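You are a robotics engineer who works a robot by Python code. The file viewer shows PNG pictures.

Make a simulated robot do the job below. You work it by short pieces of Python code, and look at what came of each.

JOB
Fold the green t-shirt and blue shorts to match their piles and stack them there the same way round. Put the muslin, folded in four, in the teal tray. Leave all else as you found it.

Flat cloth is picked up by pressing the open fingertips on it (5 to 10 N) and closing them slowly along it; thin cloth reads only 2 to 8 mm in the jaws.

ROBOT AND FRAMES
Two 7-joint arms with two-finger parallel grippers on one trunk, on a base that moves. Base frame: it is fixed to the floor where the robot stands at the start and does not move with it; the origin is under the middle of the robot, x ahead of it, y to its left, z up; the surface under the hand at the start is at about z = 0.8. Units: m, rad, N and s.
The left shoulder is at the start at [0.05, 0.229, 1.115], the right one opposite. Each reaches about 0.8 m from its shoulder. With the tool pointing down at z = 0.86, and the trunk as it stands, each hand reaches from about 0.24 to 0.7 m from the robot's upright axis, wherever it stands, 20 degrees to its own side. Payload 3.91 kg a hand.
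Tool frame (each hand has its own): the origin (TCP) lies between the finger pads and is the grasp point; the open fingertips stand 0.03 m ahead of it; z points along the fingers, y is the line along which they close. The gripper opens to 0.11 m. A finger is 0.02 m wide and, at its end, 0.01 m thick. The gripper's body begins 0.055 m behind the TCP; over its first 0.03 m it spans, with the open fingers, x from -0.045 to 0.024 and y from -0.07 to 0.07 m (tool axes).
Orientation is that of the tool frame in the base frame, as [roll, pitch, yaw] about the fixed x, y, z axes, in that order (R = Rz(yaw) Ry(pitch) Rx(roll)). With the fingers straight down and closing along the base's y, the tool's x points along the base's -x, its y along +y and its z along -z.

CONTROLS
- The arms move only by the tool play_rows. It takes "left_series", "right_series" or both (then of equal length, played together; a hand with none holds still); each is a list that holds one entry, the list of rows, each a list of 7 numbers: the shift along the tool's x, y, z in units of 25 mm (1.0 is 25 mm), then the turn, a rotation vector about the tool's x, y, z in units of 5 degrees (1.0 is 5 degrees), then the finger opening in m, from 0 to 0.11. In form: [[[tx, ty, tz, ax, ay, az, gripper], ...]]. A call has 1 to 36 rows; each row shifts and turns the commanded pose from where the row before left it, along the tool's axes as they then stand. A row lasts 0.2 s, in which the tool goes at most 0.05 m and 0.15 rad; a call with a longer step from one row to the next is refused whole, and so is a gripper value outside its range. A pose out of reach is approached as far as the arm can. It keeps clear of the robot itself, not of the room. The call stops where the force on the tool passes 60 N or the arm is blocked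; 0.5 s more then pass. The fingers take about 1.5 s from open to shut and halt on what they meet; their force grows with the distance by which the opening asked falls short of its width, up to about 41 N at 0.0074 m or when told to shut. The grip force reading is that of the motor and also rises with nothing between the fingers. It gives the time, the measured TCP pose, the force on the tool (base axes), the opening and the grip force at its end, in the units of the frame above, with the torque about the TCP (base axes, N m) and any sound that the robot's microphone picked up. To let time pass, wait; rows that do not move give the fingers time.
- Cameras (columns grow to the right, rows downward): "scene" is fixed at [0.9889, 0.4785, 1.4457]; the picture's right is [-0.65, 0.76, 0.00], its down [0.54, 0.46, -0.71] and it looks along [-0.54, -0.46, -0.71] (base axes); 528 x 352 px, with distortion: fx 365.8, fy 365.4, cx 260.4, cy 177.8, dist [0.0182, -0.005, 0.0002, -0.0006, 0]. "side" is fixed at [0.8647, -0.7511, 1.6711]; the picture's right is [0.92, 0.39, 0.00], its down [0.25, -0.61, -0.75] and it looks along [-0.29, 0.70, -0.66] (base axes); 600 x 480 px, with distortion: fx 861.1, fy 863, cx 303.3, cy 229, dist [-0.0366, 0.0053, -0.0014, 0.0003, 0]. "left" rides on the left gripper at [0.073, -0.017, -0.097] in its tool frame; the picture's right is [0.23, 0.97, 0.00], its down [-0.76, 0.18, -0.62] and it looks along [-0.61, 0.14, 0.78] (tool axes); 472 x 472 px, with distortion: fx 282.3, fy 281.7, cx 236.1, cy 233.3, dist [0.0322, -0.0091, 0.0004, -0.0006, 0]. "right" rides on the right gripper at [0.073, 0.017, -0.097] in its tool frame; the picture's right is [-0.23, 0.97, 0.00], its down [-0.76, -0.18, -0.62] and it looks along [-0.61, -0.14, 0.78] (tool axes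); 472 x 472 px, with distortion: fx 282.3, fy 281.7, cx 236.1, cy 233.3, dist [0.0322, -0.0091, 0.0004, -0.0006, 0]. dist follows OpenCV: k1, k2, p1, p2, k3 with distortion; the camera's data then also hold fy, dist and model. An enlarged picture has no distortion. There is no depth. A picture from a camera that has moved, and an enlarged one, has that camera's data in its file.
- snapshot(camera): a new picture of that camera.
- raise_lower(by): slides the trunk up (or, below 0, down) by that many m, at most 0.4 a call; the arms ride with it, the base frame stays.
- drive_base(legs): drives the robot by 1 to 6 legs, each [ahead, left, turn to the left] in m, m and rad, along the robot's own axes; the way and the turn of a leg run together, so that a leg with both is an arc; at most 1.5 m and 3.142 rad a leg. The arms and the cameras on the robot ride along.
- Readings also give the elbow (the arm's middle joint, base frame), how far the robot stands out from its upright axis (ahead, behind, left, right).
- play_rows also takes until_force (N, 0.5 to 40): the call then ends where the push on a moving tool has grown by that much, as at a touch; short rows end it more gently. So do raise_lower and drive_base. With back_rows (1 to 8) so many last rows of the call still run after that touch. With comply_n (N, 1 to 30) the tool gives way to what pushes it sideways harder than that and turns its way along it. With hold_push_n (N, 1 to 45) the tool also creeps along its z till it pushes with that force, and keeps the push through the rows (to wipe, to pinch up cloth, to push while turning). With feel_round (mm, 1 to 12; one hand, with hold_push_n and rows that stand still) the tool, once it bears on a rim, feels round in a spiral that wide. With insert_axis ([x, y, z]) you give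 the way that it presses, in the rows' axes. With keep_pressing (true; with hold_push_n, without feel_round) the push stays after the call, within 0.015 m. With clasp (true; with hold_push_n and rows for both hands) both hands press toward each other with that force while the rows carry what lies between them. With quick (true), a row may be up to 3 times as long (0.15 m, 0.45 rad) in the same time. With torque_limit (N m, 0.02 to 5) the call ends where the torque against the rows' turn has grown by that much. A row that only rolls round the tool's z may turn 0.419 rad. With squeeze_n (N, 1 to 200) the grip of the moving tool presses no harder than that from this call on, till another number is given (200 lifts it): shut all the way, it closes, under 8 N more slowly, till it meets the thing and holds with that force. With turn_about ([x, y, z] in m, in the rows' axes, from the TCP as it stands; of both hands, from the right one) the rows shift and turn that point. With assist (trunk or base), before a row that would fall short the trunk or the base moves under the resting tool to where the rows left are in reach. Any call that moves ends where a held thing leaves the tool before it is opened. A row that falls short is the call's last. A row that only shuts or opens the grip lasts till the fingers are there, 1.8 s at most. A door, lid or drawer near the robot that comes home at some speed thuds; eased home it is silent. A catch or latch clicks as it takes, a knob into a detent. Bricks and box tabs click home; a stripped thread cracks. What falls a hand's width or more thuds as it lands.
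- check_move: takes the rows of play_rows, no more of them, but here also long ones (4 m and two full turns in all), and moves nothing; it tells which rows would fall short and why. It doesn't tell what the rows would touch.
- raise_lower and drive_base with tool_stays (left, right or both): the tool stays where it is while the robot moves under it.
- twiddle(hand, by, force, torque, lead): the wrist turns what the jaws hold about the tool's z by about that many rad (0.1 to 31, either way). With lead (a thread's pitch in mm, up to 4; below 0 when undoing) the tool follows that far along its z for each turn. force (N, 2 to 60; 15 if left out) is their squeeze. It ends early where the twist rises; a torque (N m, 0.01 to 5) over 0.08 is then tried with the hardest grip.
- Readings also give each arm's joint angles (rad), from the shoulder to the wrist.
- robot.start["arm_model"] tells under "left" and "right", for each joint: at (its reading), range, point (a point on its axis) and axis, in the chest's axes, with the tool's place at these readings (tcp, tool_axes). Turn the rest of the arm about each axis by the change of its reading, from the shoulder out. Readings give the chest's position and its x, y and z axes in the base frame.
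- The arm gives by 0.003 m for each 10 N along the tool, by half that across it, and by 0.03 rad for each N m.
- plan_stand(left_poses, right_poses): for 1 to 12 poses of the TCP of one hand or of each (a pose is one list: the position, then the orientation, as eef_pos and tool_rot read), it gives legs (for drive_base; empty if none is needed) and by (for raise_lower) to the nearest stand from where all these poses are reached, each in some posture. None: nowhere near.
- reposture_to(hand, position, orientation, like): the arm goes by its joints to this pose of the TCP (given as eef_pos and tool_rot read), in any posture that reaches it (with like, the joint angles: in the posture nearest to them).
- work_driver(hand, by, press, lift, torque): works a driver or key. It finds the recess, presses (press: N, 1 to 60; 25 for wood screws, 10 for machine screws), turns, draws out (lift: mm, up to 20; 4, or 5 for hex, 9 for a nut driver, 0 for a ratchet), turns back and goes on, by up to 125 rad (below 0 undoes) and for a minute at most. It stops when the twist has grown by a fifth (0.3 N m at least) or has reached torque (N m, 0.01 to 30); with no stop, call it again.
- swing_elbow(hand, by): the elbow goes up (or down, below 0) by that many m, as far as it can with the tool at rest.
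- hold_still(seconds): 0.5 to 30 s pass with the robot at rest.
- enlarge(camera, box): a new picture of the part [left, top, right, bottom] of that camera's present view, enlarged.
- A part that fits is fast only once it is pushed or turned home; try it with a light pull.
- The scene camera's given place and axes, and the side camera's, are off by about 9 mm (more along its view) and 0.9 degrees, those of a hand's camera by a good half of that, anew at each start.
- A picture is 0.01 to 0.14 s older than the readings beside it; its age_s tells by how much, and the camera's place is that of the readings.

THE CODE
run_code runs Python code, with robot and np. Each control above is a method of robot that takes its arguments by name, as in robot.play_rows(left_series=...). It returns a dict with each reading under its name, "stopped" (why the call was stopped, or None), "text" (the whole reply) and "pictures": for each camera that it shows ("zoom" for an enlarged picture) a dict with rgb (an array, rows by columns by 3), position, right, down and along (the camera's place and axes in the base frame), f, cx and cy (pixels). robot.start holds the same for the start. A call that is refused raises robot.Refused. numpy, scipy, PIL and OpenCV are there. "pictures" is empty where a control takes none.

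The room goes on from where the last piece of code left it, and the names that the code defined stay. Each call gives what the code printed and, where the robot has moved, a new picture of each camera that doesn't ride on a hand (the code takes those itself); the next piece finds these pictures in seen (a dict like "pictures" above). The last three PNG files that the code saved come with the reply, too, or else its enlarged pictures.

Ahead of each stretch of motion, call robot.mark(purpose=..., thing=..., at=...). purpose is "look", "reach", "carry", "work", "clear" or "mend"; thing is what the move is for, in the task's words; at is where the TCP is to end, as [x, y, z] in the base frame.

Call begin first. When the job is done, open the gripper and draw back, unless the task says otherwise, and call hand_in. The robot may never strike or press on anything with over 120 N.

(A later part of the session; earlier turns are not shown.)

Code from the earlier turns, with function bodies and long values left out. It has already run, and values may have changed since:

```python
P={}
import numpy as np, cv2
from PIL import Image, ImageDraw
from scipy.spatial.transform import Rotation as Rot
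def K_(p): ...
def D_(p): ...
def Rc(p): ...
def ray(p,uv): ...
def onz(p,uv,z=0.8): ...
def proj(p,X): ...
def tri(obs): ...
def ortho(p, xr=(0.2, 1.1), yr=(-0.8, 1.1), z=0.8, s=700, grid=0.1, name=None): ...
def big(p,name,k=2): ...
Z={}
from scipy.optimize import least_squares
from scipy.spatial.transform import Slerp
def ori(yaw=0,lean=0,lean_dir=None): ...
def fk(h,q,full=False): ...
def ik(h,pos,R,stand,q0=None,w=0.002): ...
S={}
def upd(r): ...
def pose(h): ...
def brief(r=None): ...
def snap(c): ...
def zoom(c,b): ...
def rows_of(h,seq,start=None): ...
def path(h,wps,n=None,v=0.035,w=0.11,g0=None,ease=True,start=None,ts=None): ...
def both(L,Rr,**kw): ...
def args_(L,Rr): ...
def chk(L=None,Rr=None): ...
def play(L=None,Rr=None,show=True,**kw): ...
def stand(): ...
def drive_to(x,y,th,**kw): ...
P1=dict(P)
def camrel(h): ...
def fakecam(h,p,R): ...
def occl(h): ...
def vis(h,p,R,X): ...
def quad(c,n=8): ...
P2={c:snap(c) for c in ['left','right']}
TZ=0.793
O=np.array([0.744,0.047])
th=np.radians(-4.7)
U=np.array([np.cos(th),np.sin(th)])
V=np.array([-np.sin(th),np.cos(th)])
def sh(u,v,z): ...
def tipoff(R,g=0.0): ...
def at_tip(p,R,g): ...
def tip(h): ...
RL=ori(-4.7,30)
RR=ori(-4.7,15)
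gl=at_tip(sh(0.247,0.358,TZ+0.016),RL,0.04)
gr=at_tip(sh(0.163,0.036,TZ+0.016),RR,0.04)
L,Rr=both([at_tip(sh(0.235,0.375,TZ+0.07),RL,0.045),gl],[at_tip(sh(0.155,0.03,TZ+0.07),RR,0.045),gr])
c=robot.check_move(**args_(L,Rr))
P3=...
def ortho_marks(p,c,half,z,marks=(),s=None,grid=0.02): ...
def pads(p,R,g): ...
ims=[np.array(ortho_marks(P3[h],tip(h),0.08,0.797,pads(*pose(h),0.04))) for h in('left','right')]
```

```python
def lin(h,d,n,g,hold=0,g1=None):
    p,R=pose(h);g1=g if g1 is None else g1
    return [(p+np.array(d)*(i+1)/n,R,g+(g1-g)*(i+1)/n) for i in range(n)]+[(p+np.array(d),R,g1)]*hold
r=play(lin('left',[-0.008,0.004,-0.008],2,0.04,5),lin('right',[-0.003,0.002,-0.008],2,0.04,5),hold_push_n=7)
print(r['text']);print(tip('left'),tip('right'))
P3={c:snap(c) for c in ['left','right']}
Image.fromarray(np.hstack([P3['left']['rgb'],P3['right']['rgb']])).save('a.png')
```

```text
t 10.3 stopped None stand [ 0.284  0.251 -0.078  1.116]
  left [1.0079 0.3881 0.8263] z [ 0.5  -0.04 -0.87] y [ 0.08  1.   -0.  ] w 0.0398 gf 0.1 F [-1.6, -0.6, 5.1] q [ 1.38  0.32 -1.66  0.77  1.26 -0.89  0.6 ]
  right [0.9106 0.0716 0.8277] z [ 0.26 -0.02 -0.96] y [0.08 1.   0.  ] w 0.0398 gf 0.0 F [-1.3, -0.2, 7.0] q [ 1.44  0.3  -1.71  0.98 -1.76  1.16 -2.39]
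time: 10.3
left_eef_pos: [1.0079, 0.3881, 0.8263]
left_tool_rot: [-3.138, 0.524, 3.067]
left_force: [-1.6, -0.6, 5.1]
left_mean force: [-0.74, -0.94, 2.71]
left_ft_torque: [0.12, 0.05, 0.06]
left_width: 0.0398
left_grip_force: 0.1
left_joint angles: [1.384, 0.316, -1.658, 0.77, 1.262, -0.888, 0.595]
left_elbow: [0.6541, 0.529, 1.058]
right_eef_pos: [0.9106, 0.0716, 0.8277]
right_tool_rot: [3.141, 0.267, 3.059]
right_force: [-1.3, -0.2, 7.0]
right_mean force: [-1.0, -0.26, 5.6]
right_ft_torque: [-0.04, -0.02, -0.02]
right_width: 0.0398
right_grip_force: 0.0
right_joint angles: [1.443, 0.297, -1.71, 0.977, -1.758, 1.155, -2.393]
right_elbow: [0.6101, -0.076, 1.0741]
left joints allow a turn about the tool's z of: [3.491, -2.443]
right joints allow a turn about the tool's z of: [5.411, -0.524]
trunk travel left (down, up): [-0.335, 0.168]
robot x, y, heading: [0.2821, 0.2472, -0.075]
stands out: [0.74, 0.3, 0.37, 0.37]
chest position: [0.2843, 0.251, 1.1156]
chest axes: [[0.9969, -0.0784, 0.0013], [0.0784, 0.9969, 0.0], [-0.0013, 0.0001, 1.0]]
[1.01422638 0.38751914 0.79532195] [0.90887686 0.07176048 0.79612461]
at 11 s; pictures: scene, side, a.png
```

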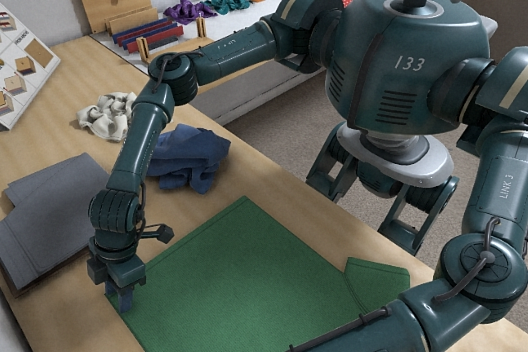

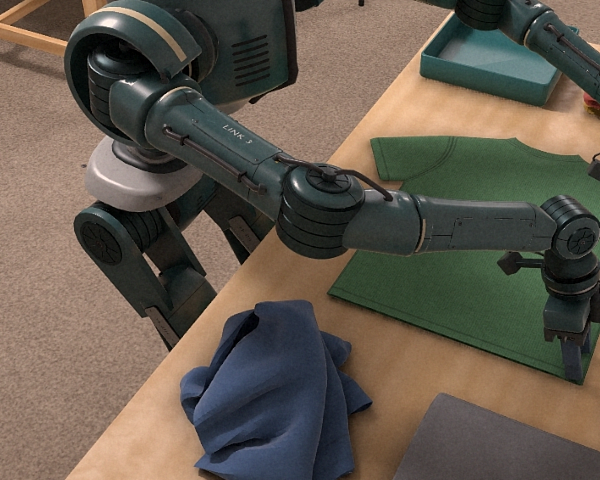

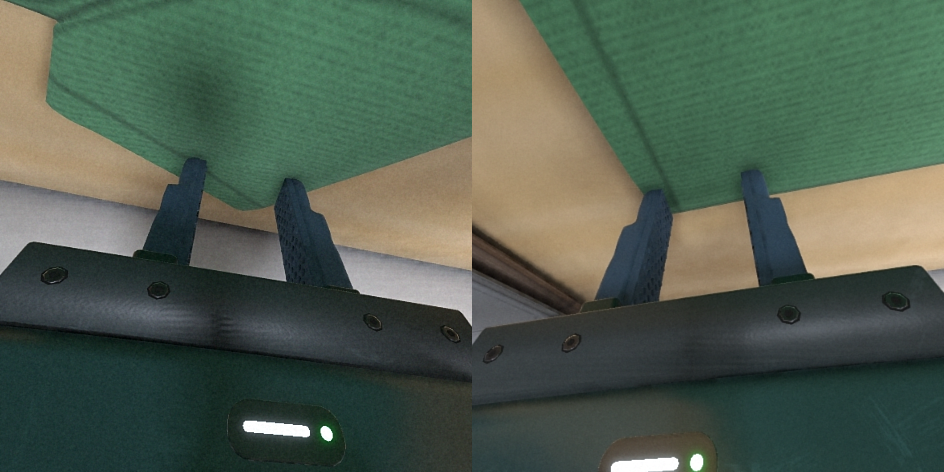

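```python
def closing(h,d=(0,0,0),g0=None,step=0.005,pre=1,post=2):
    p,R=pose(h);g0=g0 or round(S[h+'_width'],3);n=int(round(g0/step))
    return [(p,R,g0)]*pre+[(p+np.array(d)*(i+1)/n,R,max(0,g0*(1-(i+1)/n))) for i in range(n)]+[(p+np.array(d),R,0.0)]*post
def hands(name='a.png',k=1.4):
    global PH
    PH={c:snap(c) for c in ['left','right']}
    im=np.hstack([PH['left']['rgb'][:340],PH['right']['rgb'][:340]])
    Image.fromarray(im).resize((int(im.shape[1]*k),int(im.shape[0]*k)),Image.LANCZOS).save(name)
robot.mark(purpose='work',thing='green t-shirt',at=list(pose('left')[0]))
r=play(closing('left',g0=0.04),closing('right',np.r_[V*0.016,0],g0=0.04),hold_push_n=7)
print(tip('left'),tip('right'));hands()
```

```text
t 12.9 stopped None stand [ 0.284  0.251 -0.078  1.116]
  left [1.0095 0.3867 0.8259] z [ 0.5  -0.04 -0.86] y [0.09 1.   0.  ] w 0.0038 gf 7.6 F [-1.3, -1.6, 8.2] q [ 1.38  0.31 -1.66  0.76  1.26 -0.88  0.58]
  right [0.9124 0.0865 0.8278] z [ 0.26 -0.02 -0.97] y [ 0.08  1.   -0.  ] w 0.0046 gf 6.6 F [0.6, -1.3, 5.9] q [ 1.44  0.25 -1.71  0.94 -1.76  1.17 -2.38]
[1.01592924 0.38623713 0.79494115] [0.91054056 0.08654392 0.79623197]
at 13 s; pictures: scene, side, a.png
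```

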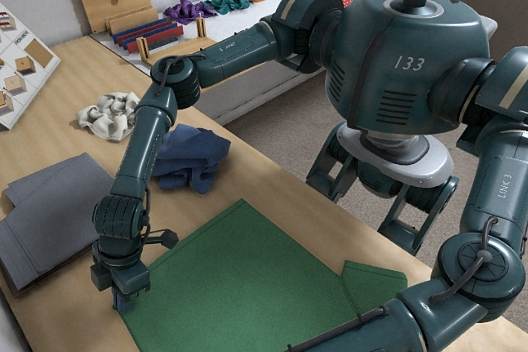

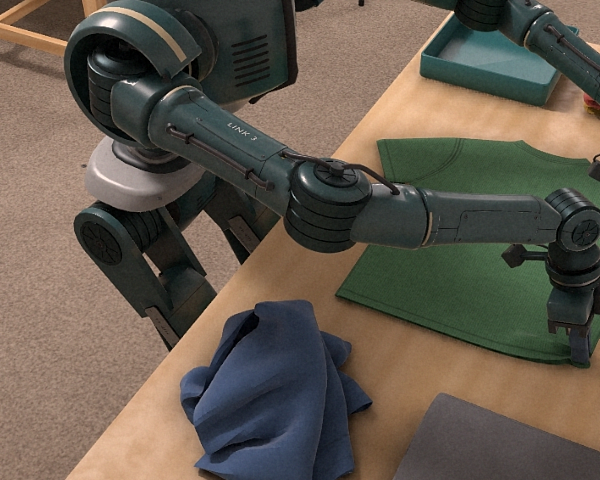

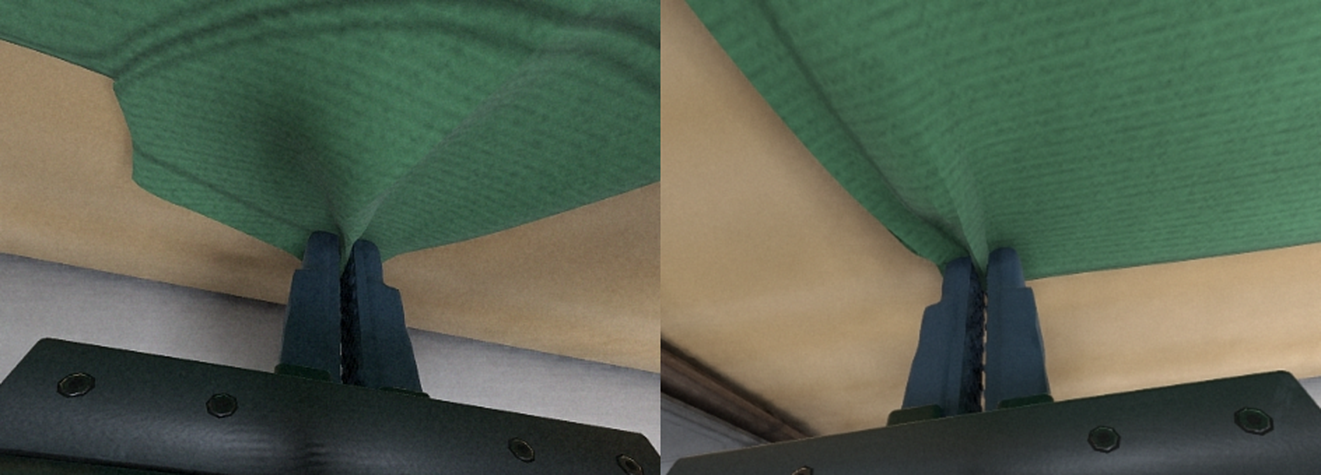

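```python
st=robot.start
P0={h:fakecam(h,st[h+'_eef_pos'],Rot.from_euler('xyz',st[h+'_tool_rot'])) for h in('left','right')}
sc,sd=P['scene'],P['side']
def A(x,y,k): return np.array([x/k-0.5+0.5/k,y/k-0.5+0.5/k])
OBS=[(0.796,[('scene',sc,A(613,488,2.5)),('side',sd,A(654,585,2))]),
(0.796,[('scene',sc,A(261,733,2.5)),('side',sd,A(1165,767,2)),('right',P1['right'],A(461,519,2)),('right',P2['right'],A(659,141,2))]),
(0.796,[('scene',sc,A(1024,675,2.5)),('side',sd,A(739,277,2)),('left',P0['left'],A(766,377,2))]),
(0.796,[('scene',sc,A(873,641,2.5)),('side',sd,A(759,357,2)),('left',P0['left'],A(583,412,2))]),
(0.796,[('scene',sc,A(861,680,2.5)),('side',sd,A(805,362,2)),('left',P0['left'],A(580,459,2))]),
(0.796,[('side',sd,A(1028,274,2)),('left',P1['left'],A(650,210,2))]),
(0.796,[('side',sd,A(1157,309,2)),('left',P1['left'],A(575,391,2))]),
(None,[('scene',sc,A(433,306,2.5)),('right',P0['right'],A(219,378,2))]),
(None,[('scene',sc,A(350,522,2.5)),('side',sd,A(882,786,2)),('right',P2['right'],A(340,5,2)),('right',P1['right'],A(258,412,2))][:3]),
(None,[('scene',sc,A(214,381,2.5)),('right',P2['right'],A(10,272,2))]),
(None,[('scene',sc,A(46,725,2.5)),('right',P2['right'],A(572,358,2))]),
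(None,[('scene',sc,A(510,486,2.5)),('side',sd,A(703,688,2)),('right',P1['right'],A(217,177,2))][::2]),
]
# fingertip end centres at the start
def ftip(h,sg): return np.array(st[h+'_eef_pos'])+Rot.from_euler('xyz',st[h+'_tool_rot']).apply([0,sg*0.06,0.03])
FO=[('side',sd,ftip('right',-1),A(254,494,2)),('side',sd,ftip('right',1),A(353,371,2)),('side',sd,ftip('left',-1),A(543,239,2)),('side',sd,ftip('left',1),A(607,157,2)),
('scene',sc,ftip('right',-1),A(551,139,2.5)),('scene',sc,ftip('right',1),A(643,180,2.5)),('scene',sc,ftip('left',-1),A(819,321,2.5)),('scene',sc,ftip('left',1),A(953,383,2.5))]
for n,p,X,uv in FO: print(n,(proj(p,X)[0]-uv).round(1))
names=['scene','side','left','right']
def corr(p,x):
    q=dict(p);M=Rc(p).T
    q['position']=np.array(p['position'])+M@x[:3];M2=M@Rot.from_rotvec(x[3:]).as_matrix()
    q['right'],q['down'],q['along']=M2[:,0],M2[:,1],M2[:,2];return q
X0=np.array([tri([(p,uv) for _,p,uv in o])[0] for _,o in OBS])
def res(x):
    C={n:x[6*i:6*i+6] for i,n in enumerate(names)};X=x[24:].reshape(-1,3);e=[]
    for (z,o),Xi in zip(OBS,X):
        for n,p,uv in o: e+=list((proj(corr(p,C[n]),Xi)[0]-uv)/(0.8 if n in('scene','side') else 1.5))
        if z: e.append((Xi[2]-z)/0.001)
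    for n,p,Xi,uv in FO: e+=list((proj(corr(p,C[n]),Xi)[0]-uv)/(2 if n=='scene' else 3.5))
    for n in names:
        k=1 if n in('scene','side') else 0.55
        e+=list(C[n][:3]/(0.006*k))+list(C[n][3:]/(np.radians(0.55)*k))
    return np.array(e)
s=least_squares(res,np.r_[np.zeros(24),X0.ravel()],loss='soft_l1')
CAL={n:s.x[6*i:6*i+6] for i,n in enumerate(names)}
for n in names: print(n,(CAL[n][:3]*1000).round(1),np.degrees(CAL[n][3:]).round(2))
print(s.x[24:].reshape(-1,3).round(4)); print(np.abs(s.fun).round(1))
```

```text
side [ 5.6 -6.8]
side [ 7.1 -5.4]
side [ 5.9 -1.1]
side [ 6.4 -0.6]
scene [-0.7 -1.8]
scene [-0.8 -2.4]
scene [-1.  -3.4]
scene [-2.2 -3.3]
scene [ 0.3 -1.3 -3.6] [ 0.07 -0.15 -0.39]
side [1.4 0.9 3.2] [0.11 0.2  0.47]
left [-0.2  2.1 -1. ] [-0.09  0.05 -0.02]
right [-0.7 -0.6 -2.9] [ 0.05 -0.01 -0.05]
[[ 0.5649  0.0656  0.7963]
 [ 0.9278  0.0347  0.7963]
 [ 0.4974  0.4503  0.7959]
 [ 0.5499  0.3445  0.7964]
 [ 0.5872  0.3553  0.7959]
 [ 0.7318  0.551   0.7958]
 [ 0.8457  0.5407  0.7957]
 [ 0.4858 -0.3018  0.7891]
 [ 0.7664 -0.0676  0.8219]
 [ 0.7425 -0.3336  0.8203]
 [ 1.0293 -0.0795  0.8162]
 [ 0.6312 -0.0094  0.8005]]
[0.6 0.1 0.1 0.5 0.3 0.3 0.7 0.5 0.3 0.  0.9 0.1 0.1 0.3 0.8 0.3 0.4 0.1
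 1.3 0.2 0.1 0.5 0.4 0.4 0.9 0.  0.4 0.4 0.1 0.1 0.2 0.2 0.2 0.2 0.1 0.
 0.4 0.3 0.  0.2 0.2 0.4 0.3 0.4 0.3 0.1 0.1 0.1 0.1 0.1 0.2 0.1 0.1 0.3
 0.1 0.  0.  0.  0.  0.4 0.2 0.2 0.9 0.2 0.1 0.1 0.1 0.2 1.3 0.6 1.  0.3
 0.  0.4 0.1 0.6 0.3 0.4 0.4 0.1 0.8 0.9 0.6 0.1 0.2 0.6 0.1 0.3 0.7 0.2
 0.1 0.5 0.2 0.4 0.9 0.1 0.6 0.3 0.3 0.2 0.1 0.2 0.2 0.9 0.2 0.  0.2]
at 13 s; pictures: none, as the robot has not moved
```

```python
def snap(c): return corr(robot.snapshot(camera=c)['pictures'][c],CAL[c])
def zoom(c,b): return corr(robot.enlarge(camera=c,box=[int(x) for x in b])['pictures']['zoom'],CAL[c])
def tops(xr=(0.42,1.08),yr=(-0.05,0.65),z=0.797,s=950,grid=0.05,name='t.png',cams=('scene','side')):
    global PF
    PF={c:snap(c) for c in cams}
    Image.fromarray(np.hstack([np.array(ortho(PF[c],xr,yr,z,s,grid)) for c in cams])).save(name)
tops()
print(robot.hold_still(seconds=0.5)['text'] if False else '')
```

```text
at 13 s; pictures: t.png
```

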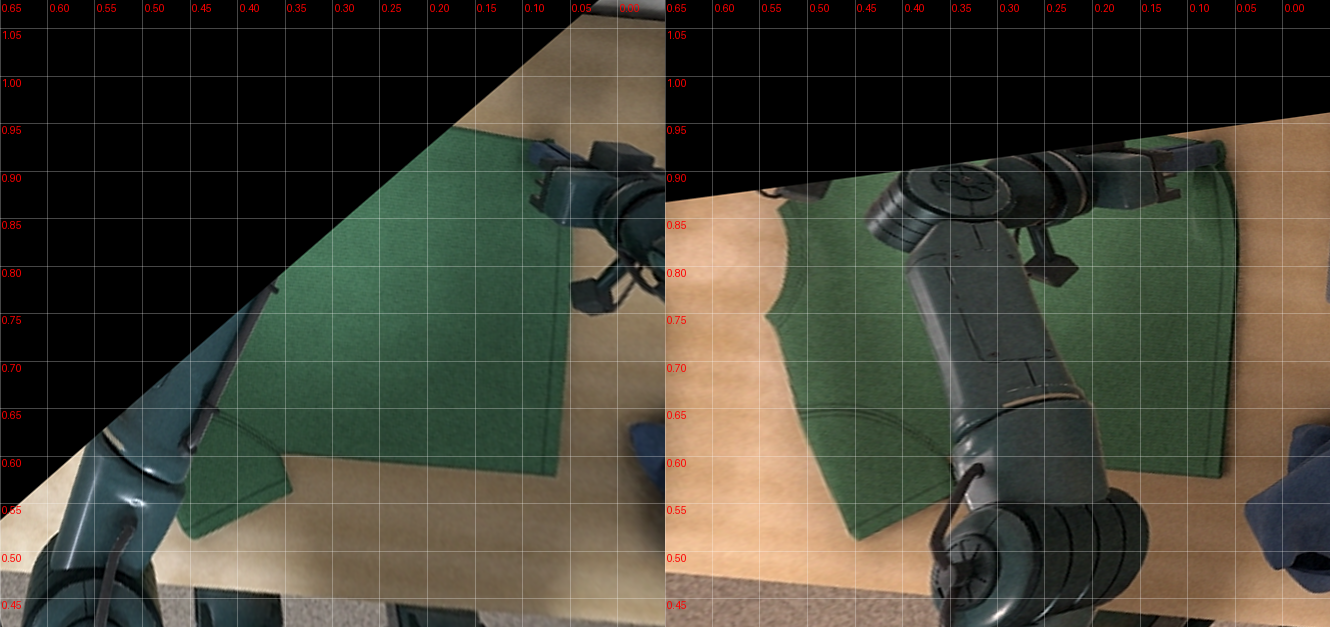

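```python
O=np.array([0.760,0.048]);th=np.radians(-5.0)
U=np.array([np.cos(th),np.sin(th)]);V=np.array([-np.sin(th),np.cos(th)])
def arc(h,end,H,R1,n,g=0.0,pw=1.0):
    """fingertip goes on a half ellipse to end, peak H above the chord"""
    p0=tip(h);R0=pose(h)[1];sl=Slerp([0,1],Rot.concatenate([R0,R1]));out=[]
    for i in range(1,n+1):
        u=i/n;u=0.6*u+0.4*(3*u*u-2*u**3);a=np.pi*u;s=(1-np.cos(a))/2
        s=0.8*s+0.2*u
        p=p0+(np.array(end)-p0)*s+[0,0,H*np.sin(a)**pw if i<n else 0]
        out.append(at_tip(p,sl(u),g))
    return out
def go(L=None,Rr=None,**kw):
    c=robot.check_move(**args_(L,Rr))
    if 'every row is in reach' not in c['text']:
        print('NOT RUN:',c['text']);return None
    return play(L,Rr,**kw)
L=arc('left',sh(-0.02,0.362,0.815),0.095,ori(-5,40),18)
Rr=arc('right',sh(0.055,0.050,0.812),0.042,ori(-5,40),18)
robot.mark(purpose='work',thing='green t-shirt',at=list(L[-1][0]))
r=go(L,Rr);hands();tops()
```

```text
t 17.2 stopped None stand [ 0.286  0.251 -0.078  1.115]
  left [0.7601 0.4119 0.8417] z [ 0.63 -0.06 -0.77] y [ 0.08  1.   -0.01] w 0.0038 gf 7.3 F [0.0, -1.9, 1.4] q [ 1.37  0.96 -1.81  2.18  0.52 -1.19  1.52]
  right [0.8068 0.0953 0.8371] z [ 0.64 -0.05 -0.77] y [0.09 1.   0.  ] w 0.0043 gf 6.6 F [-1.0, 0.2, 1.6] q [ 1.46  0.58 -1.86  1.84 -2.5   1.17 -1.55]
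at 17 s; pictures: scene, side, a.png, t.png
```

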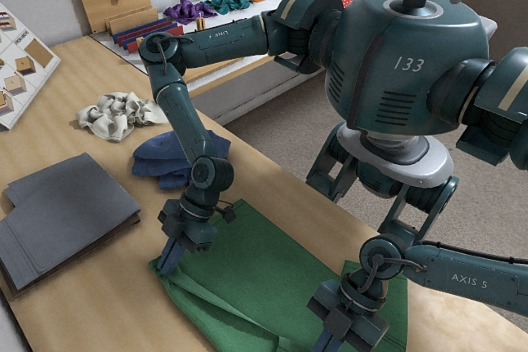

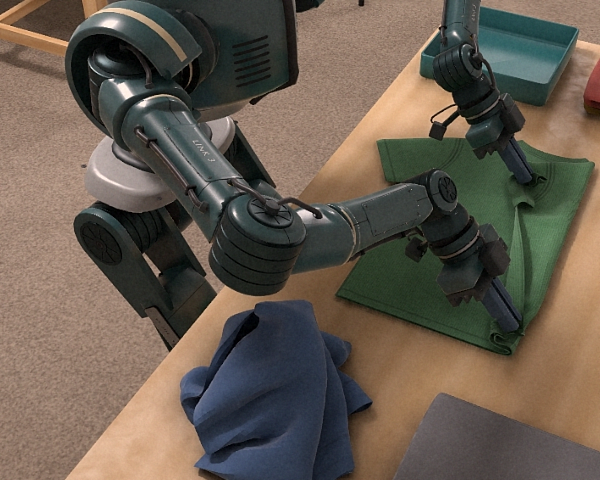

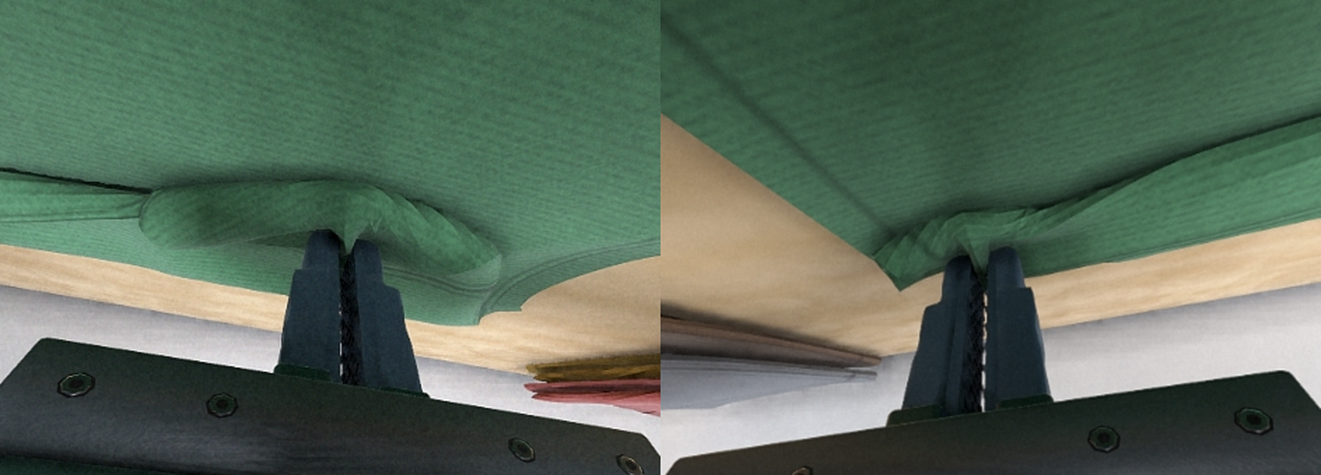

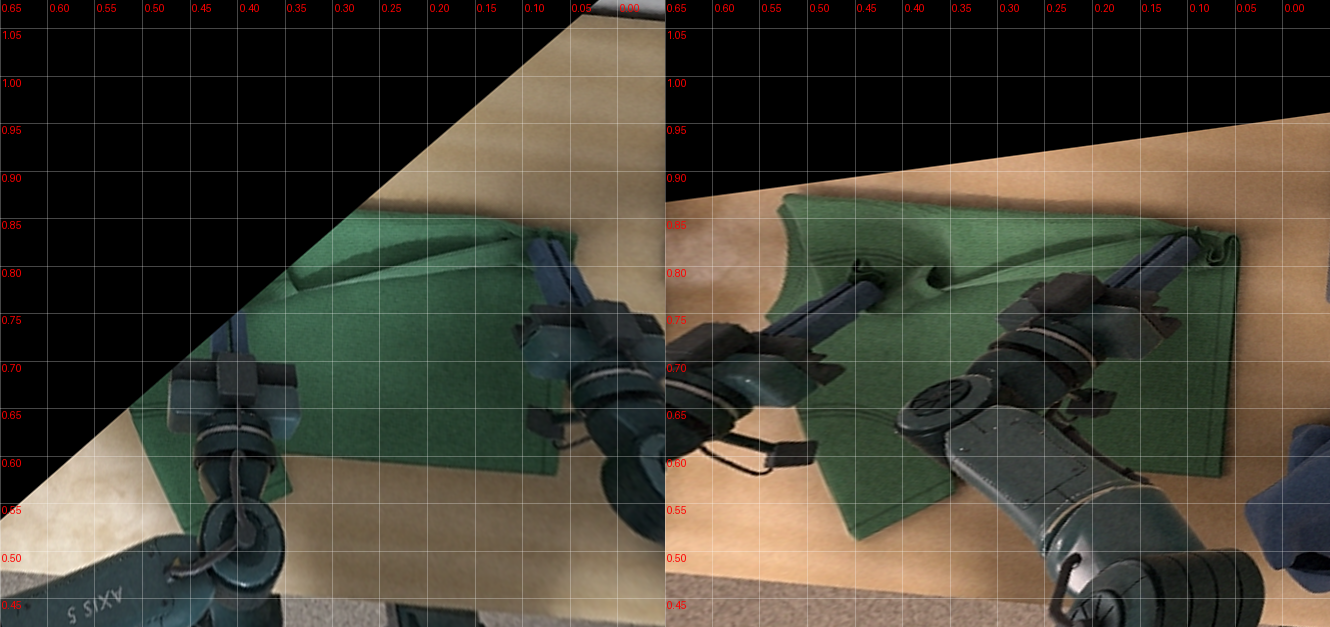

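```python
big(zoom('side',[450,290,570,380]),'a.png',1.5);big(zoom('side',[470,120,600,240]),'b.png',1.5);big(zoom('scene',[135,230,330,352]),'c.png',1.8)
```

```text
at 17 s; pictures: a.png, b.png, c.png
```

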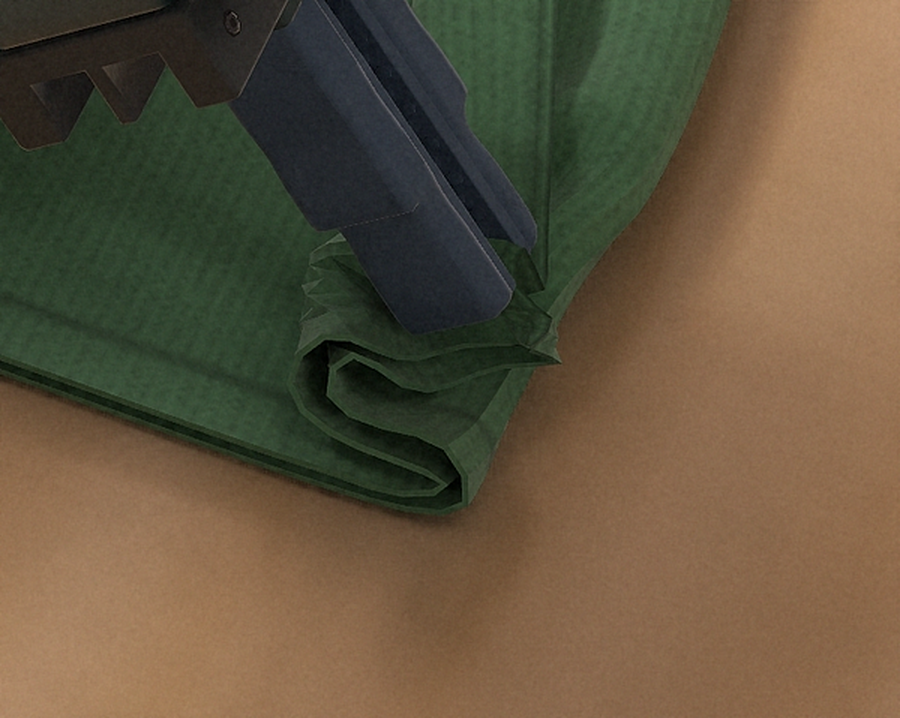

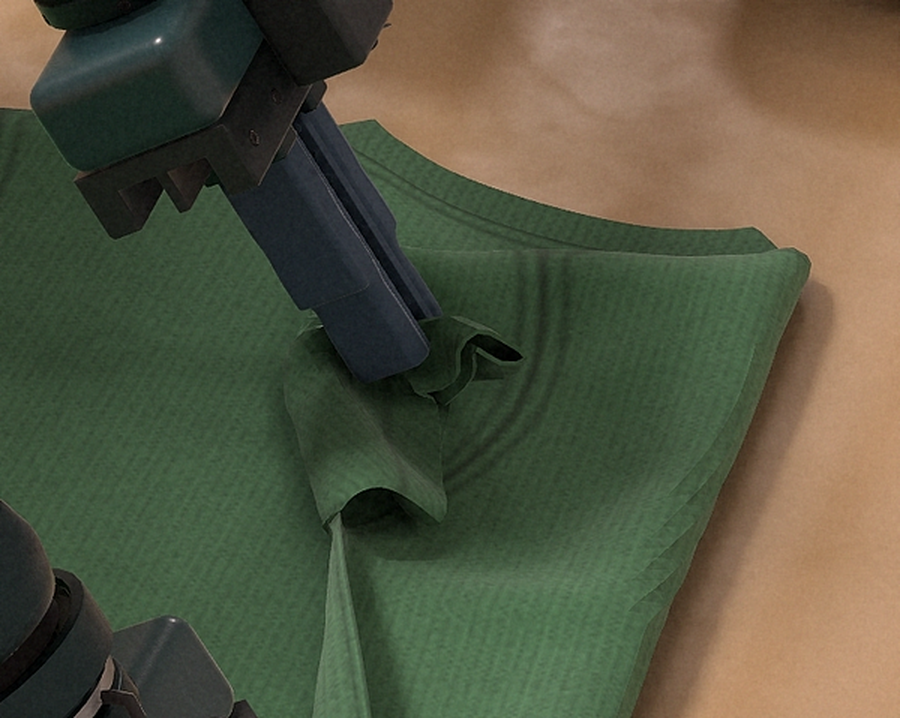

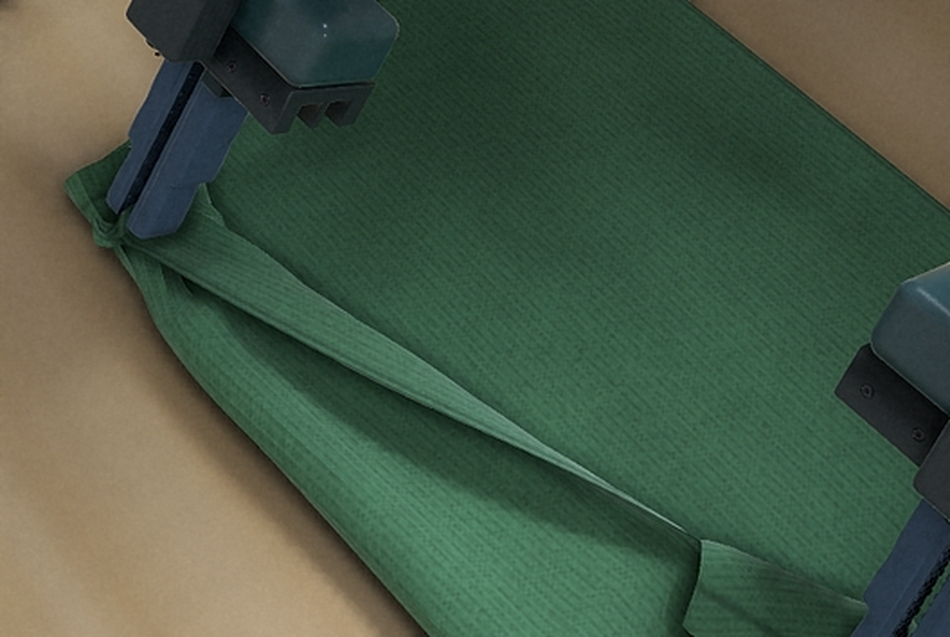

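```python
L,Rr=both([at_tip(sh(0.005,0.362,0.872),ori(-5,58),0)],[at_tip(sh(0.074,0.048,0.845),ori(-5,55),0)],n=8,gl=0,gr=0)
robot.mark(purpose='work',thing='green t-shirt',at=list(L[-1][0]))
r=go(L,Rr);tops()
big(zoom('side',[450,270,570,380]),'a.png',1.3);big(zoom('side',[470,90,600,240]),'b.png',1.3);tops()
```

```text
t 19.3 stopped None stand [ 0.285  0.251 -0.078  1.116]
  left [0.7767 0.4094 0.8962] z [ 0.85 -0.07 -0.52] y [0.09 1.   0.  ] w 0.0038 gf 7.3 F [-0.7, -2.6, 1.8] q [ 1.35  0.99 -1.8   2.27  0.14 -1.25  1.64]
  right [0.8191 0.0909 0.8707] z [ 0.81 -0.08 -0.58] y [ 0.09  1.   -0.  ] w 0.0043 gf 6.6 F [-1.0, -0.2, 1.2] q [ 1.45  0.6  -1.88  1.92 -2.82  1.24 -1.42]
at 19 s; pictures: scene, side, a.png, b.png, t.png
```

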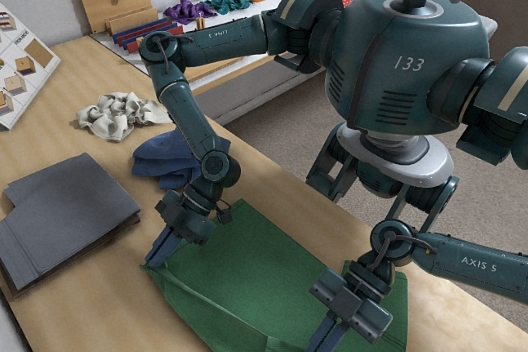

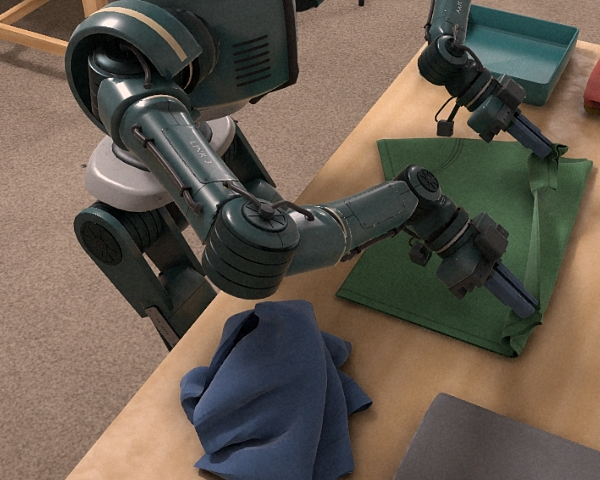

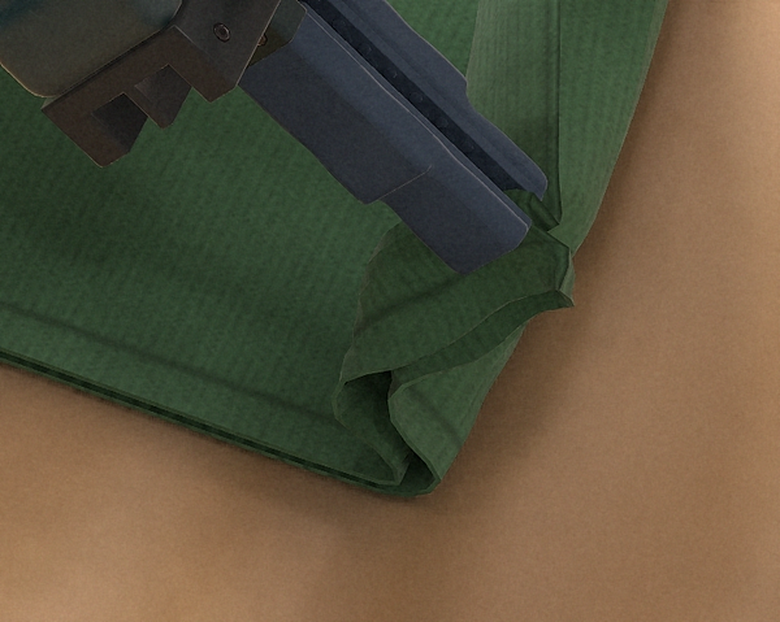

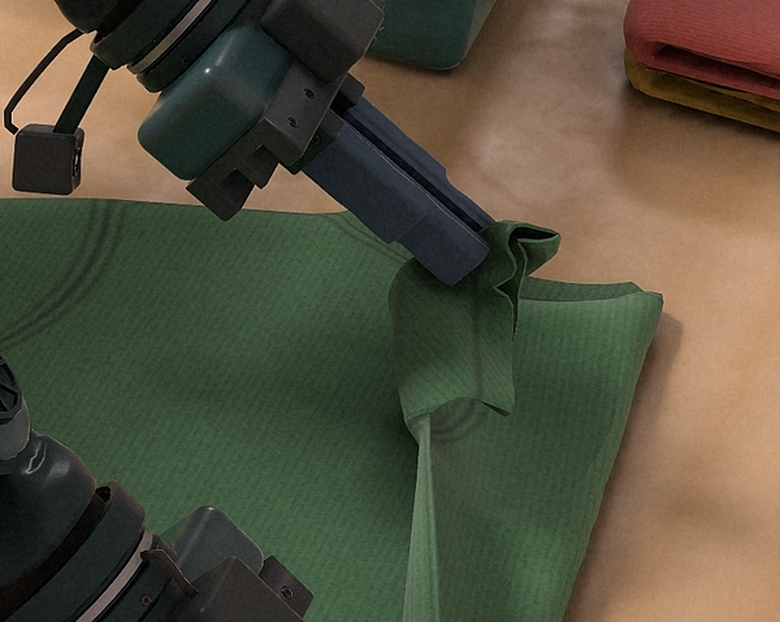

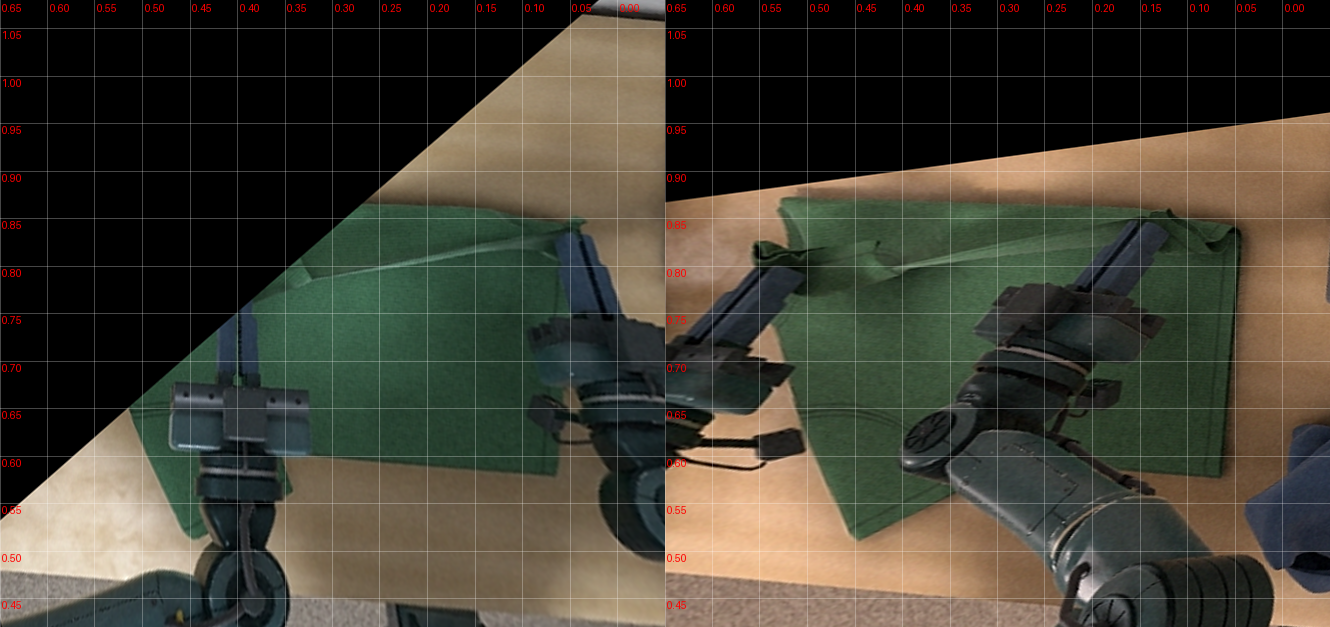

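```python
L,Rr=both([at_tip(sh(0.062,0.374,0.918),ori(-5,62),0)],[at_tip(sh(0.083,0.048,0.853),ori(-5,58),0)],n=6,gl=0,gr=0)
robot.mark(purpose='work',thing='green t-shirt',at=list(L[-1][0]))
r=go(L,Rr)
big(zoom('side',[450,270,570,380]),'a.png',1.3);big(zoom('side',[470,70,600,240]),'b.png',1.3);tops()
```

```text
t 21.3 stopped None stand [ 0.286  0.251 -0.078  1.114]
  left [0.8326 0.4173 0.9405] z [ 0.88 -0.08 -0.48] y [ 0.09  1.   -0.  ] w 0.0038 gf 7.1 F [-1.0, -3.0, 1.9] q [ 1.47  0.98 -1.76  2.14  0.26 -1.13  1.56]
  right [0.8267 0.0901 0.8773] z [ 0.84 -0.07 -0.53] y [0.08 1.   0.  ] w 0.0043 gf 6.7 F [-1.1, 0.1, 1.3] q [ 1.52  0.59 -1.96  1.92 -2.85  1.22 -1.34]
at 21 s; pictures: scene, side, a.png, b.png, t.png
```

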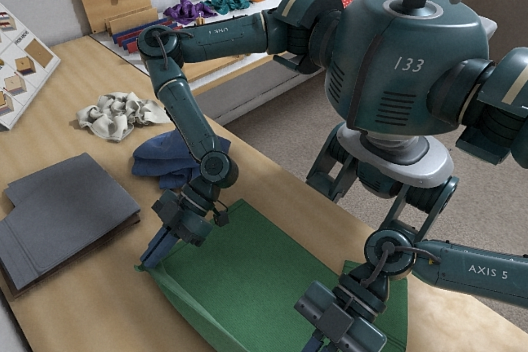

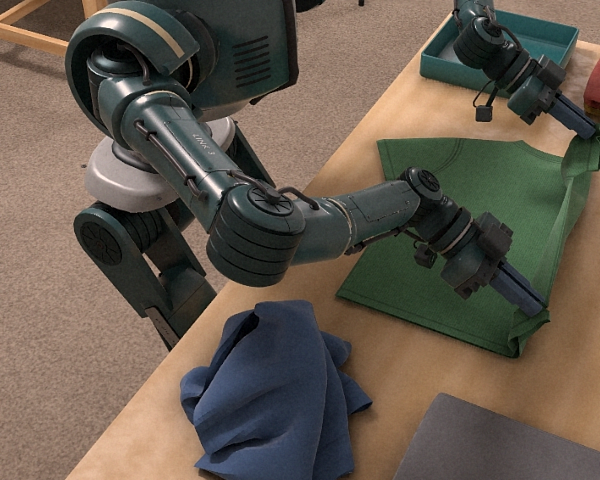

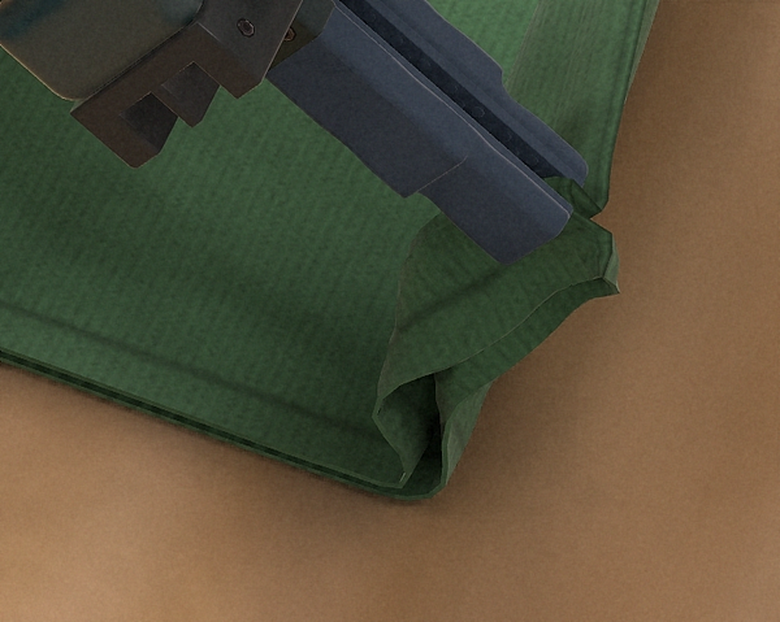

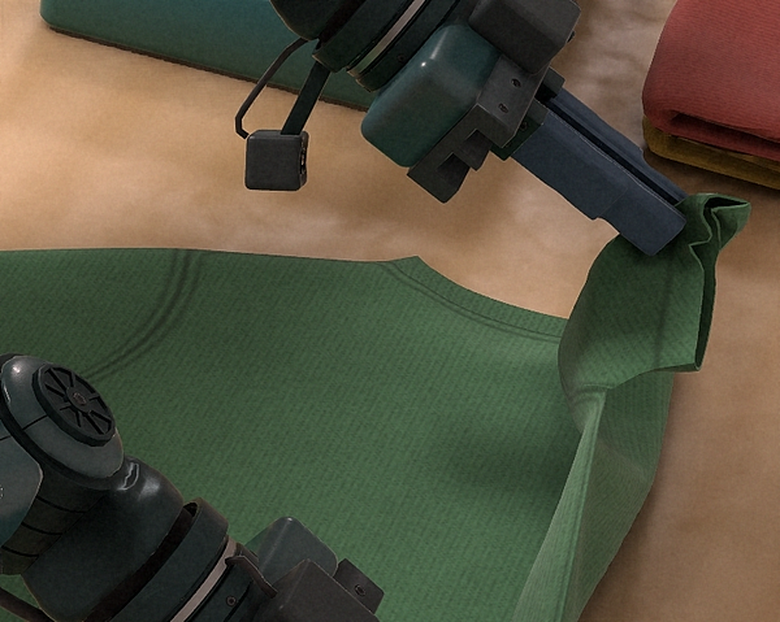

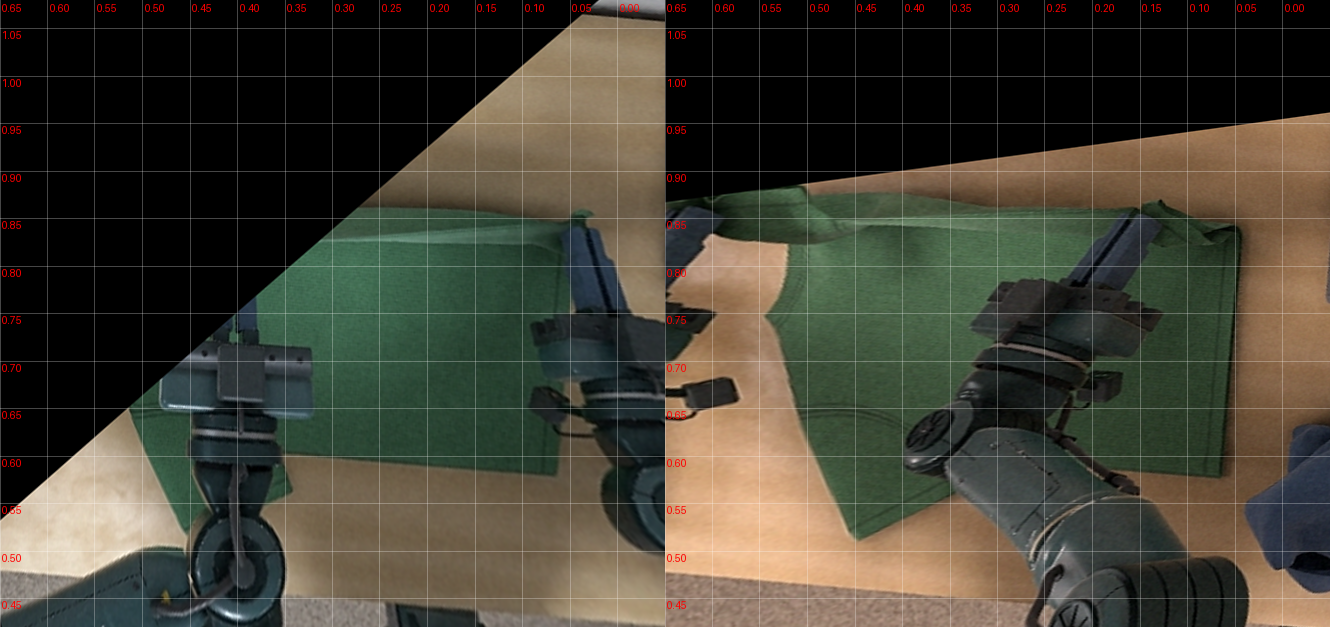

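```python
hands('a.png');big(zoom('scene',[125,230,330,352]),'c.png',1.8);big(zoom('side',[520,120,600,260]),'b.png',1.3)
```

```text
at 21 s; pictures: a.png, c.png, b.png
```

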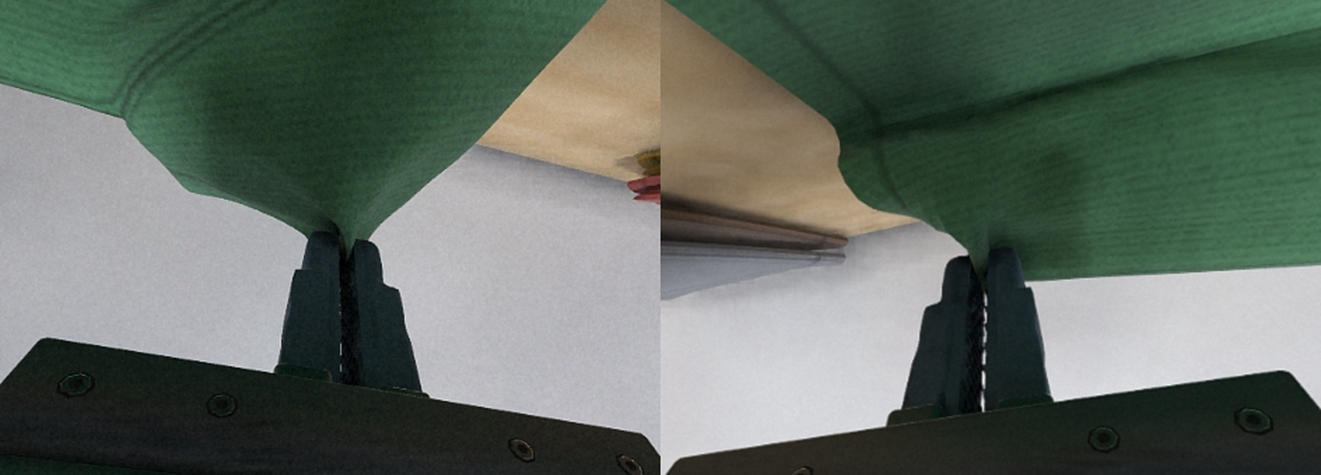

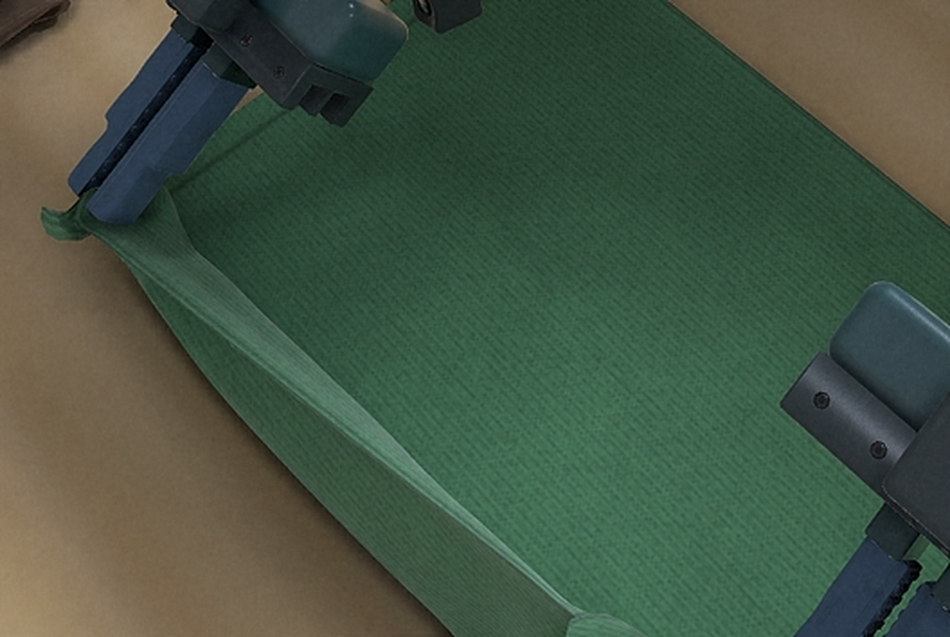

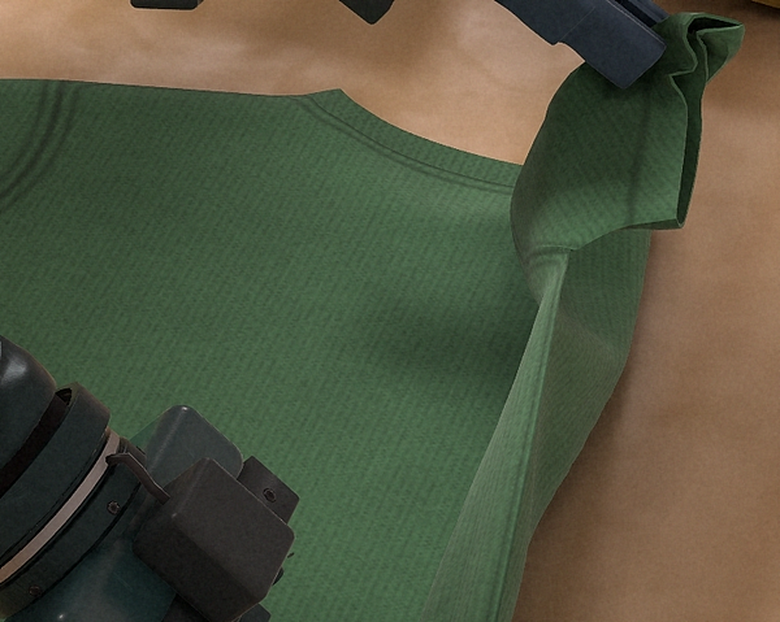

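```python
L,Rr=both([at_tip(sh(0.088,0.376,0.936),ori(-5,68),0),at_tip(sh(0.045,0.374,0.915),ori(-5,70),0),at_tip(sh(0.008,0.372,0.882),ori(-5,66),0)],
          [at_tip(sh(0.098,0.048,0.860),ori(-5,60),0),at_tip(sh(0.084,0.048,0.857),ori(-5,60),0),at_tip(sh(0.068,0.048,0.848),ori(-5,58),0)],n=11,gl=0,gr=0,ts=[1,2,3])
for k,g in enumerate([0.02,0.035,0.04]):
    for X in (L,Rr):
        p,R,_=X[-1];X.append((p+np.r_[-U*0.006,0.001],R,g))
robot.mark(purpose='work',thing='green t-shirt',at=list(L[-1][0]))
r=go(L,Rr)
big(zoom('side',[430,270,570,380]),'a.png',1.3);big(zoom('side',[460,110,600,260]),'b.png',1.3);tops()
```

```text
t 24.7 stopped None stand [ 0.286  0.251 -0.078  1.116]
  left [0.7593 0.4212 0.9058] z [ 0.91 -0.08 -0.41] y [0.09 1.   0.  ] w 0.0403 gf 0.0 F [-0.7, -2.1, 2.6] q [ 1.27  1.05 -1.81  2.35 -0.09 -1.29  1.71]
  right [0.7946 0.0932 0.8754] z [ 0.85 -0.08 -0.53] y [0.09 1.   0.  ] w 0.0403 gf 0.0 F [-1.0, -1.1, 1.2] q [ 1.66  0.53 -2.16  2.02 -2.85  1.28 -1.13]
at 25 s; pictures: scene, side, a.png, b.png, t.png
```

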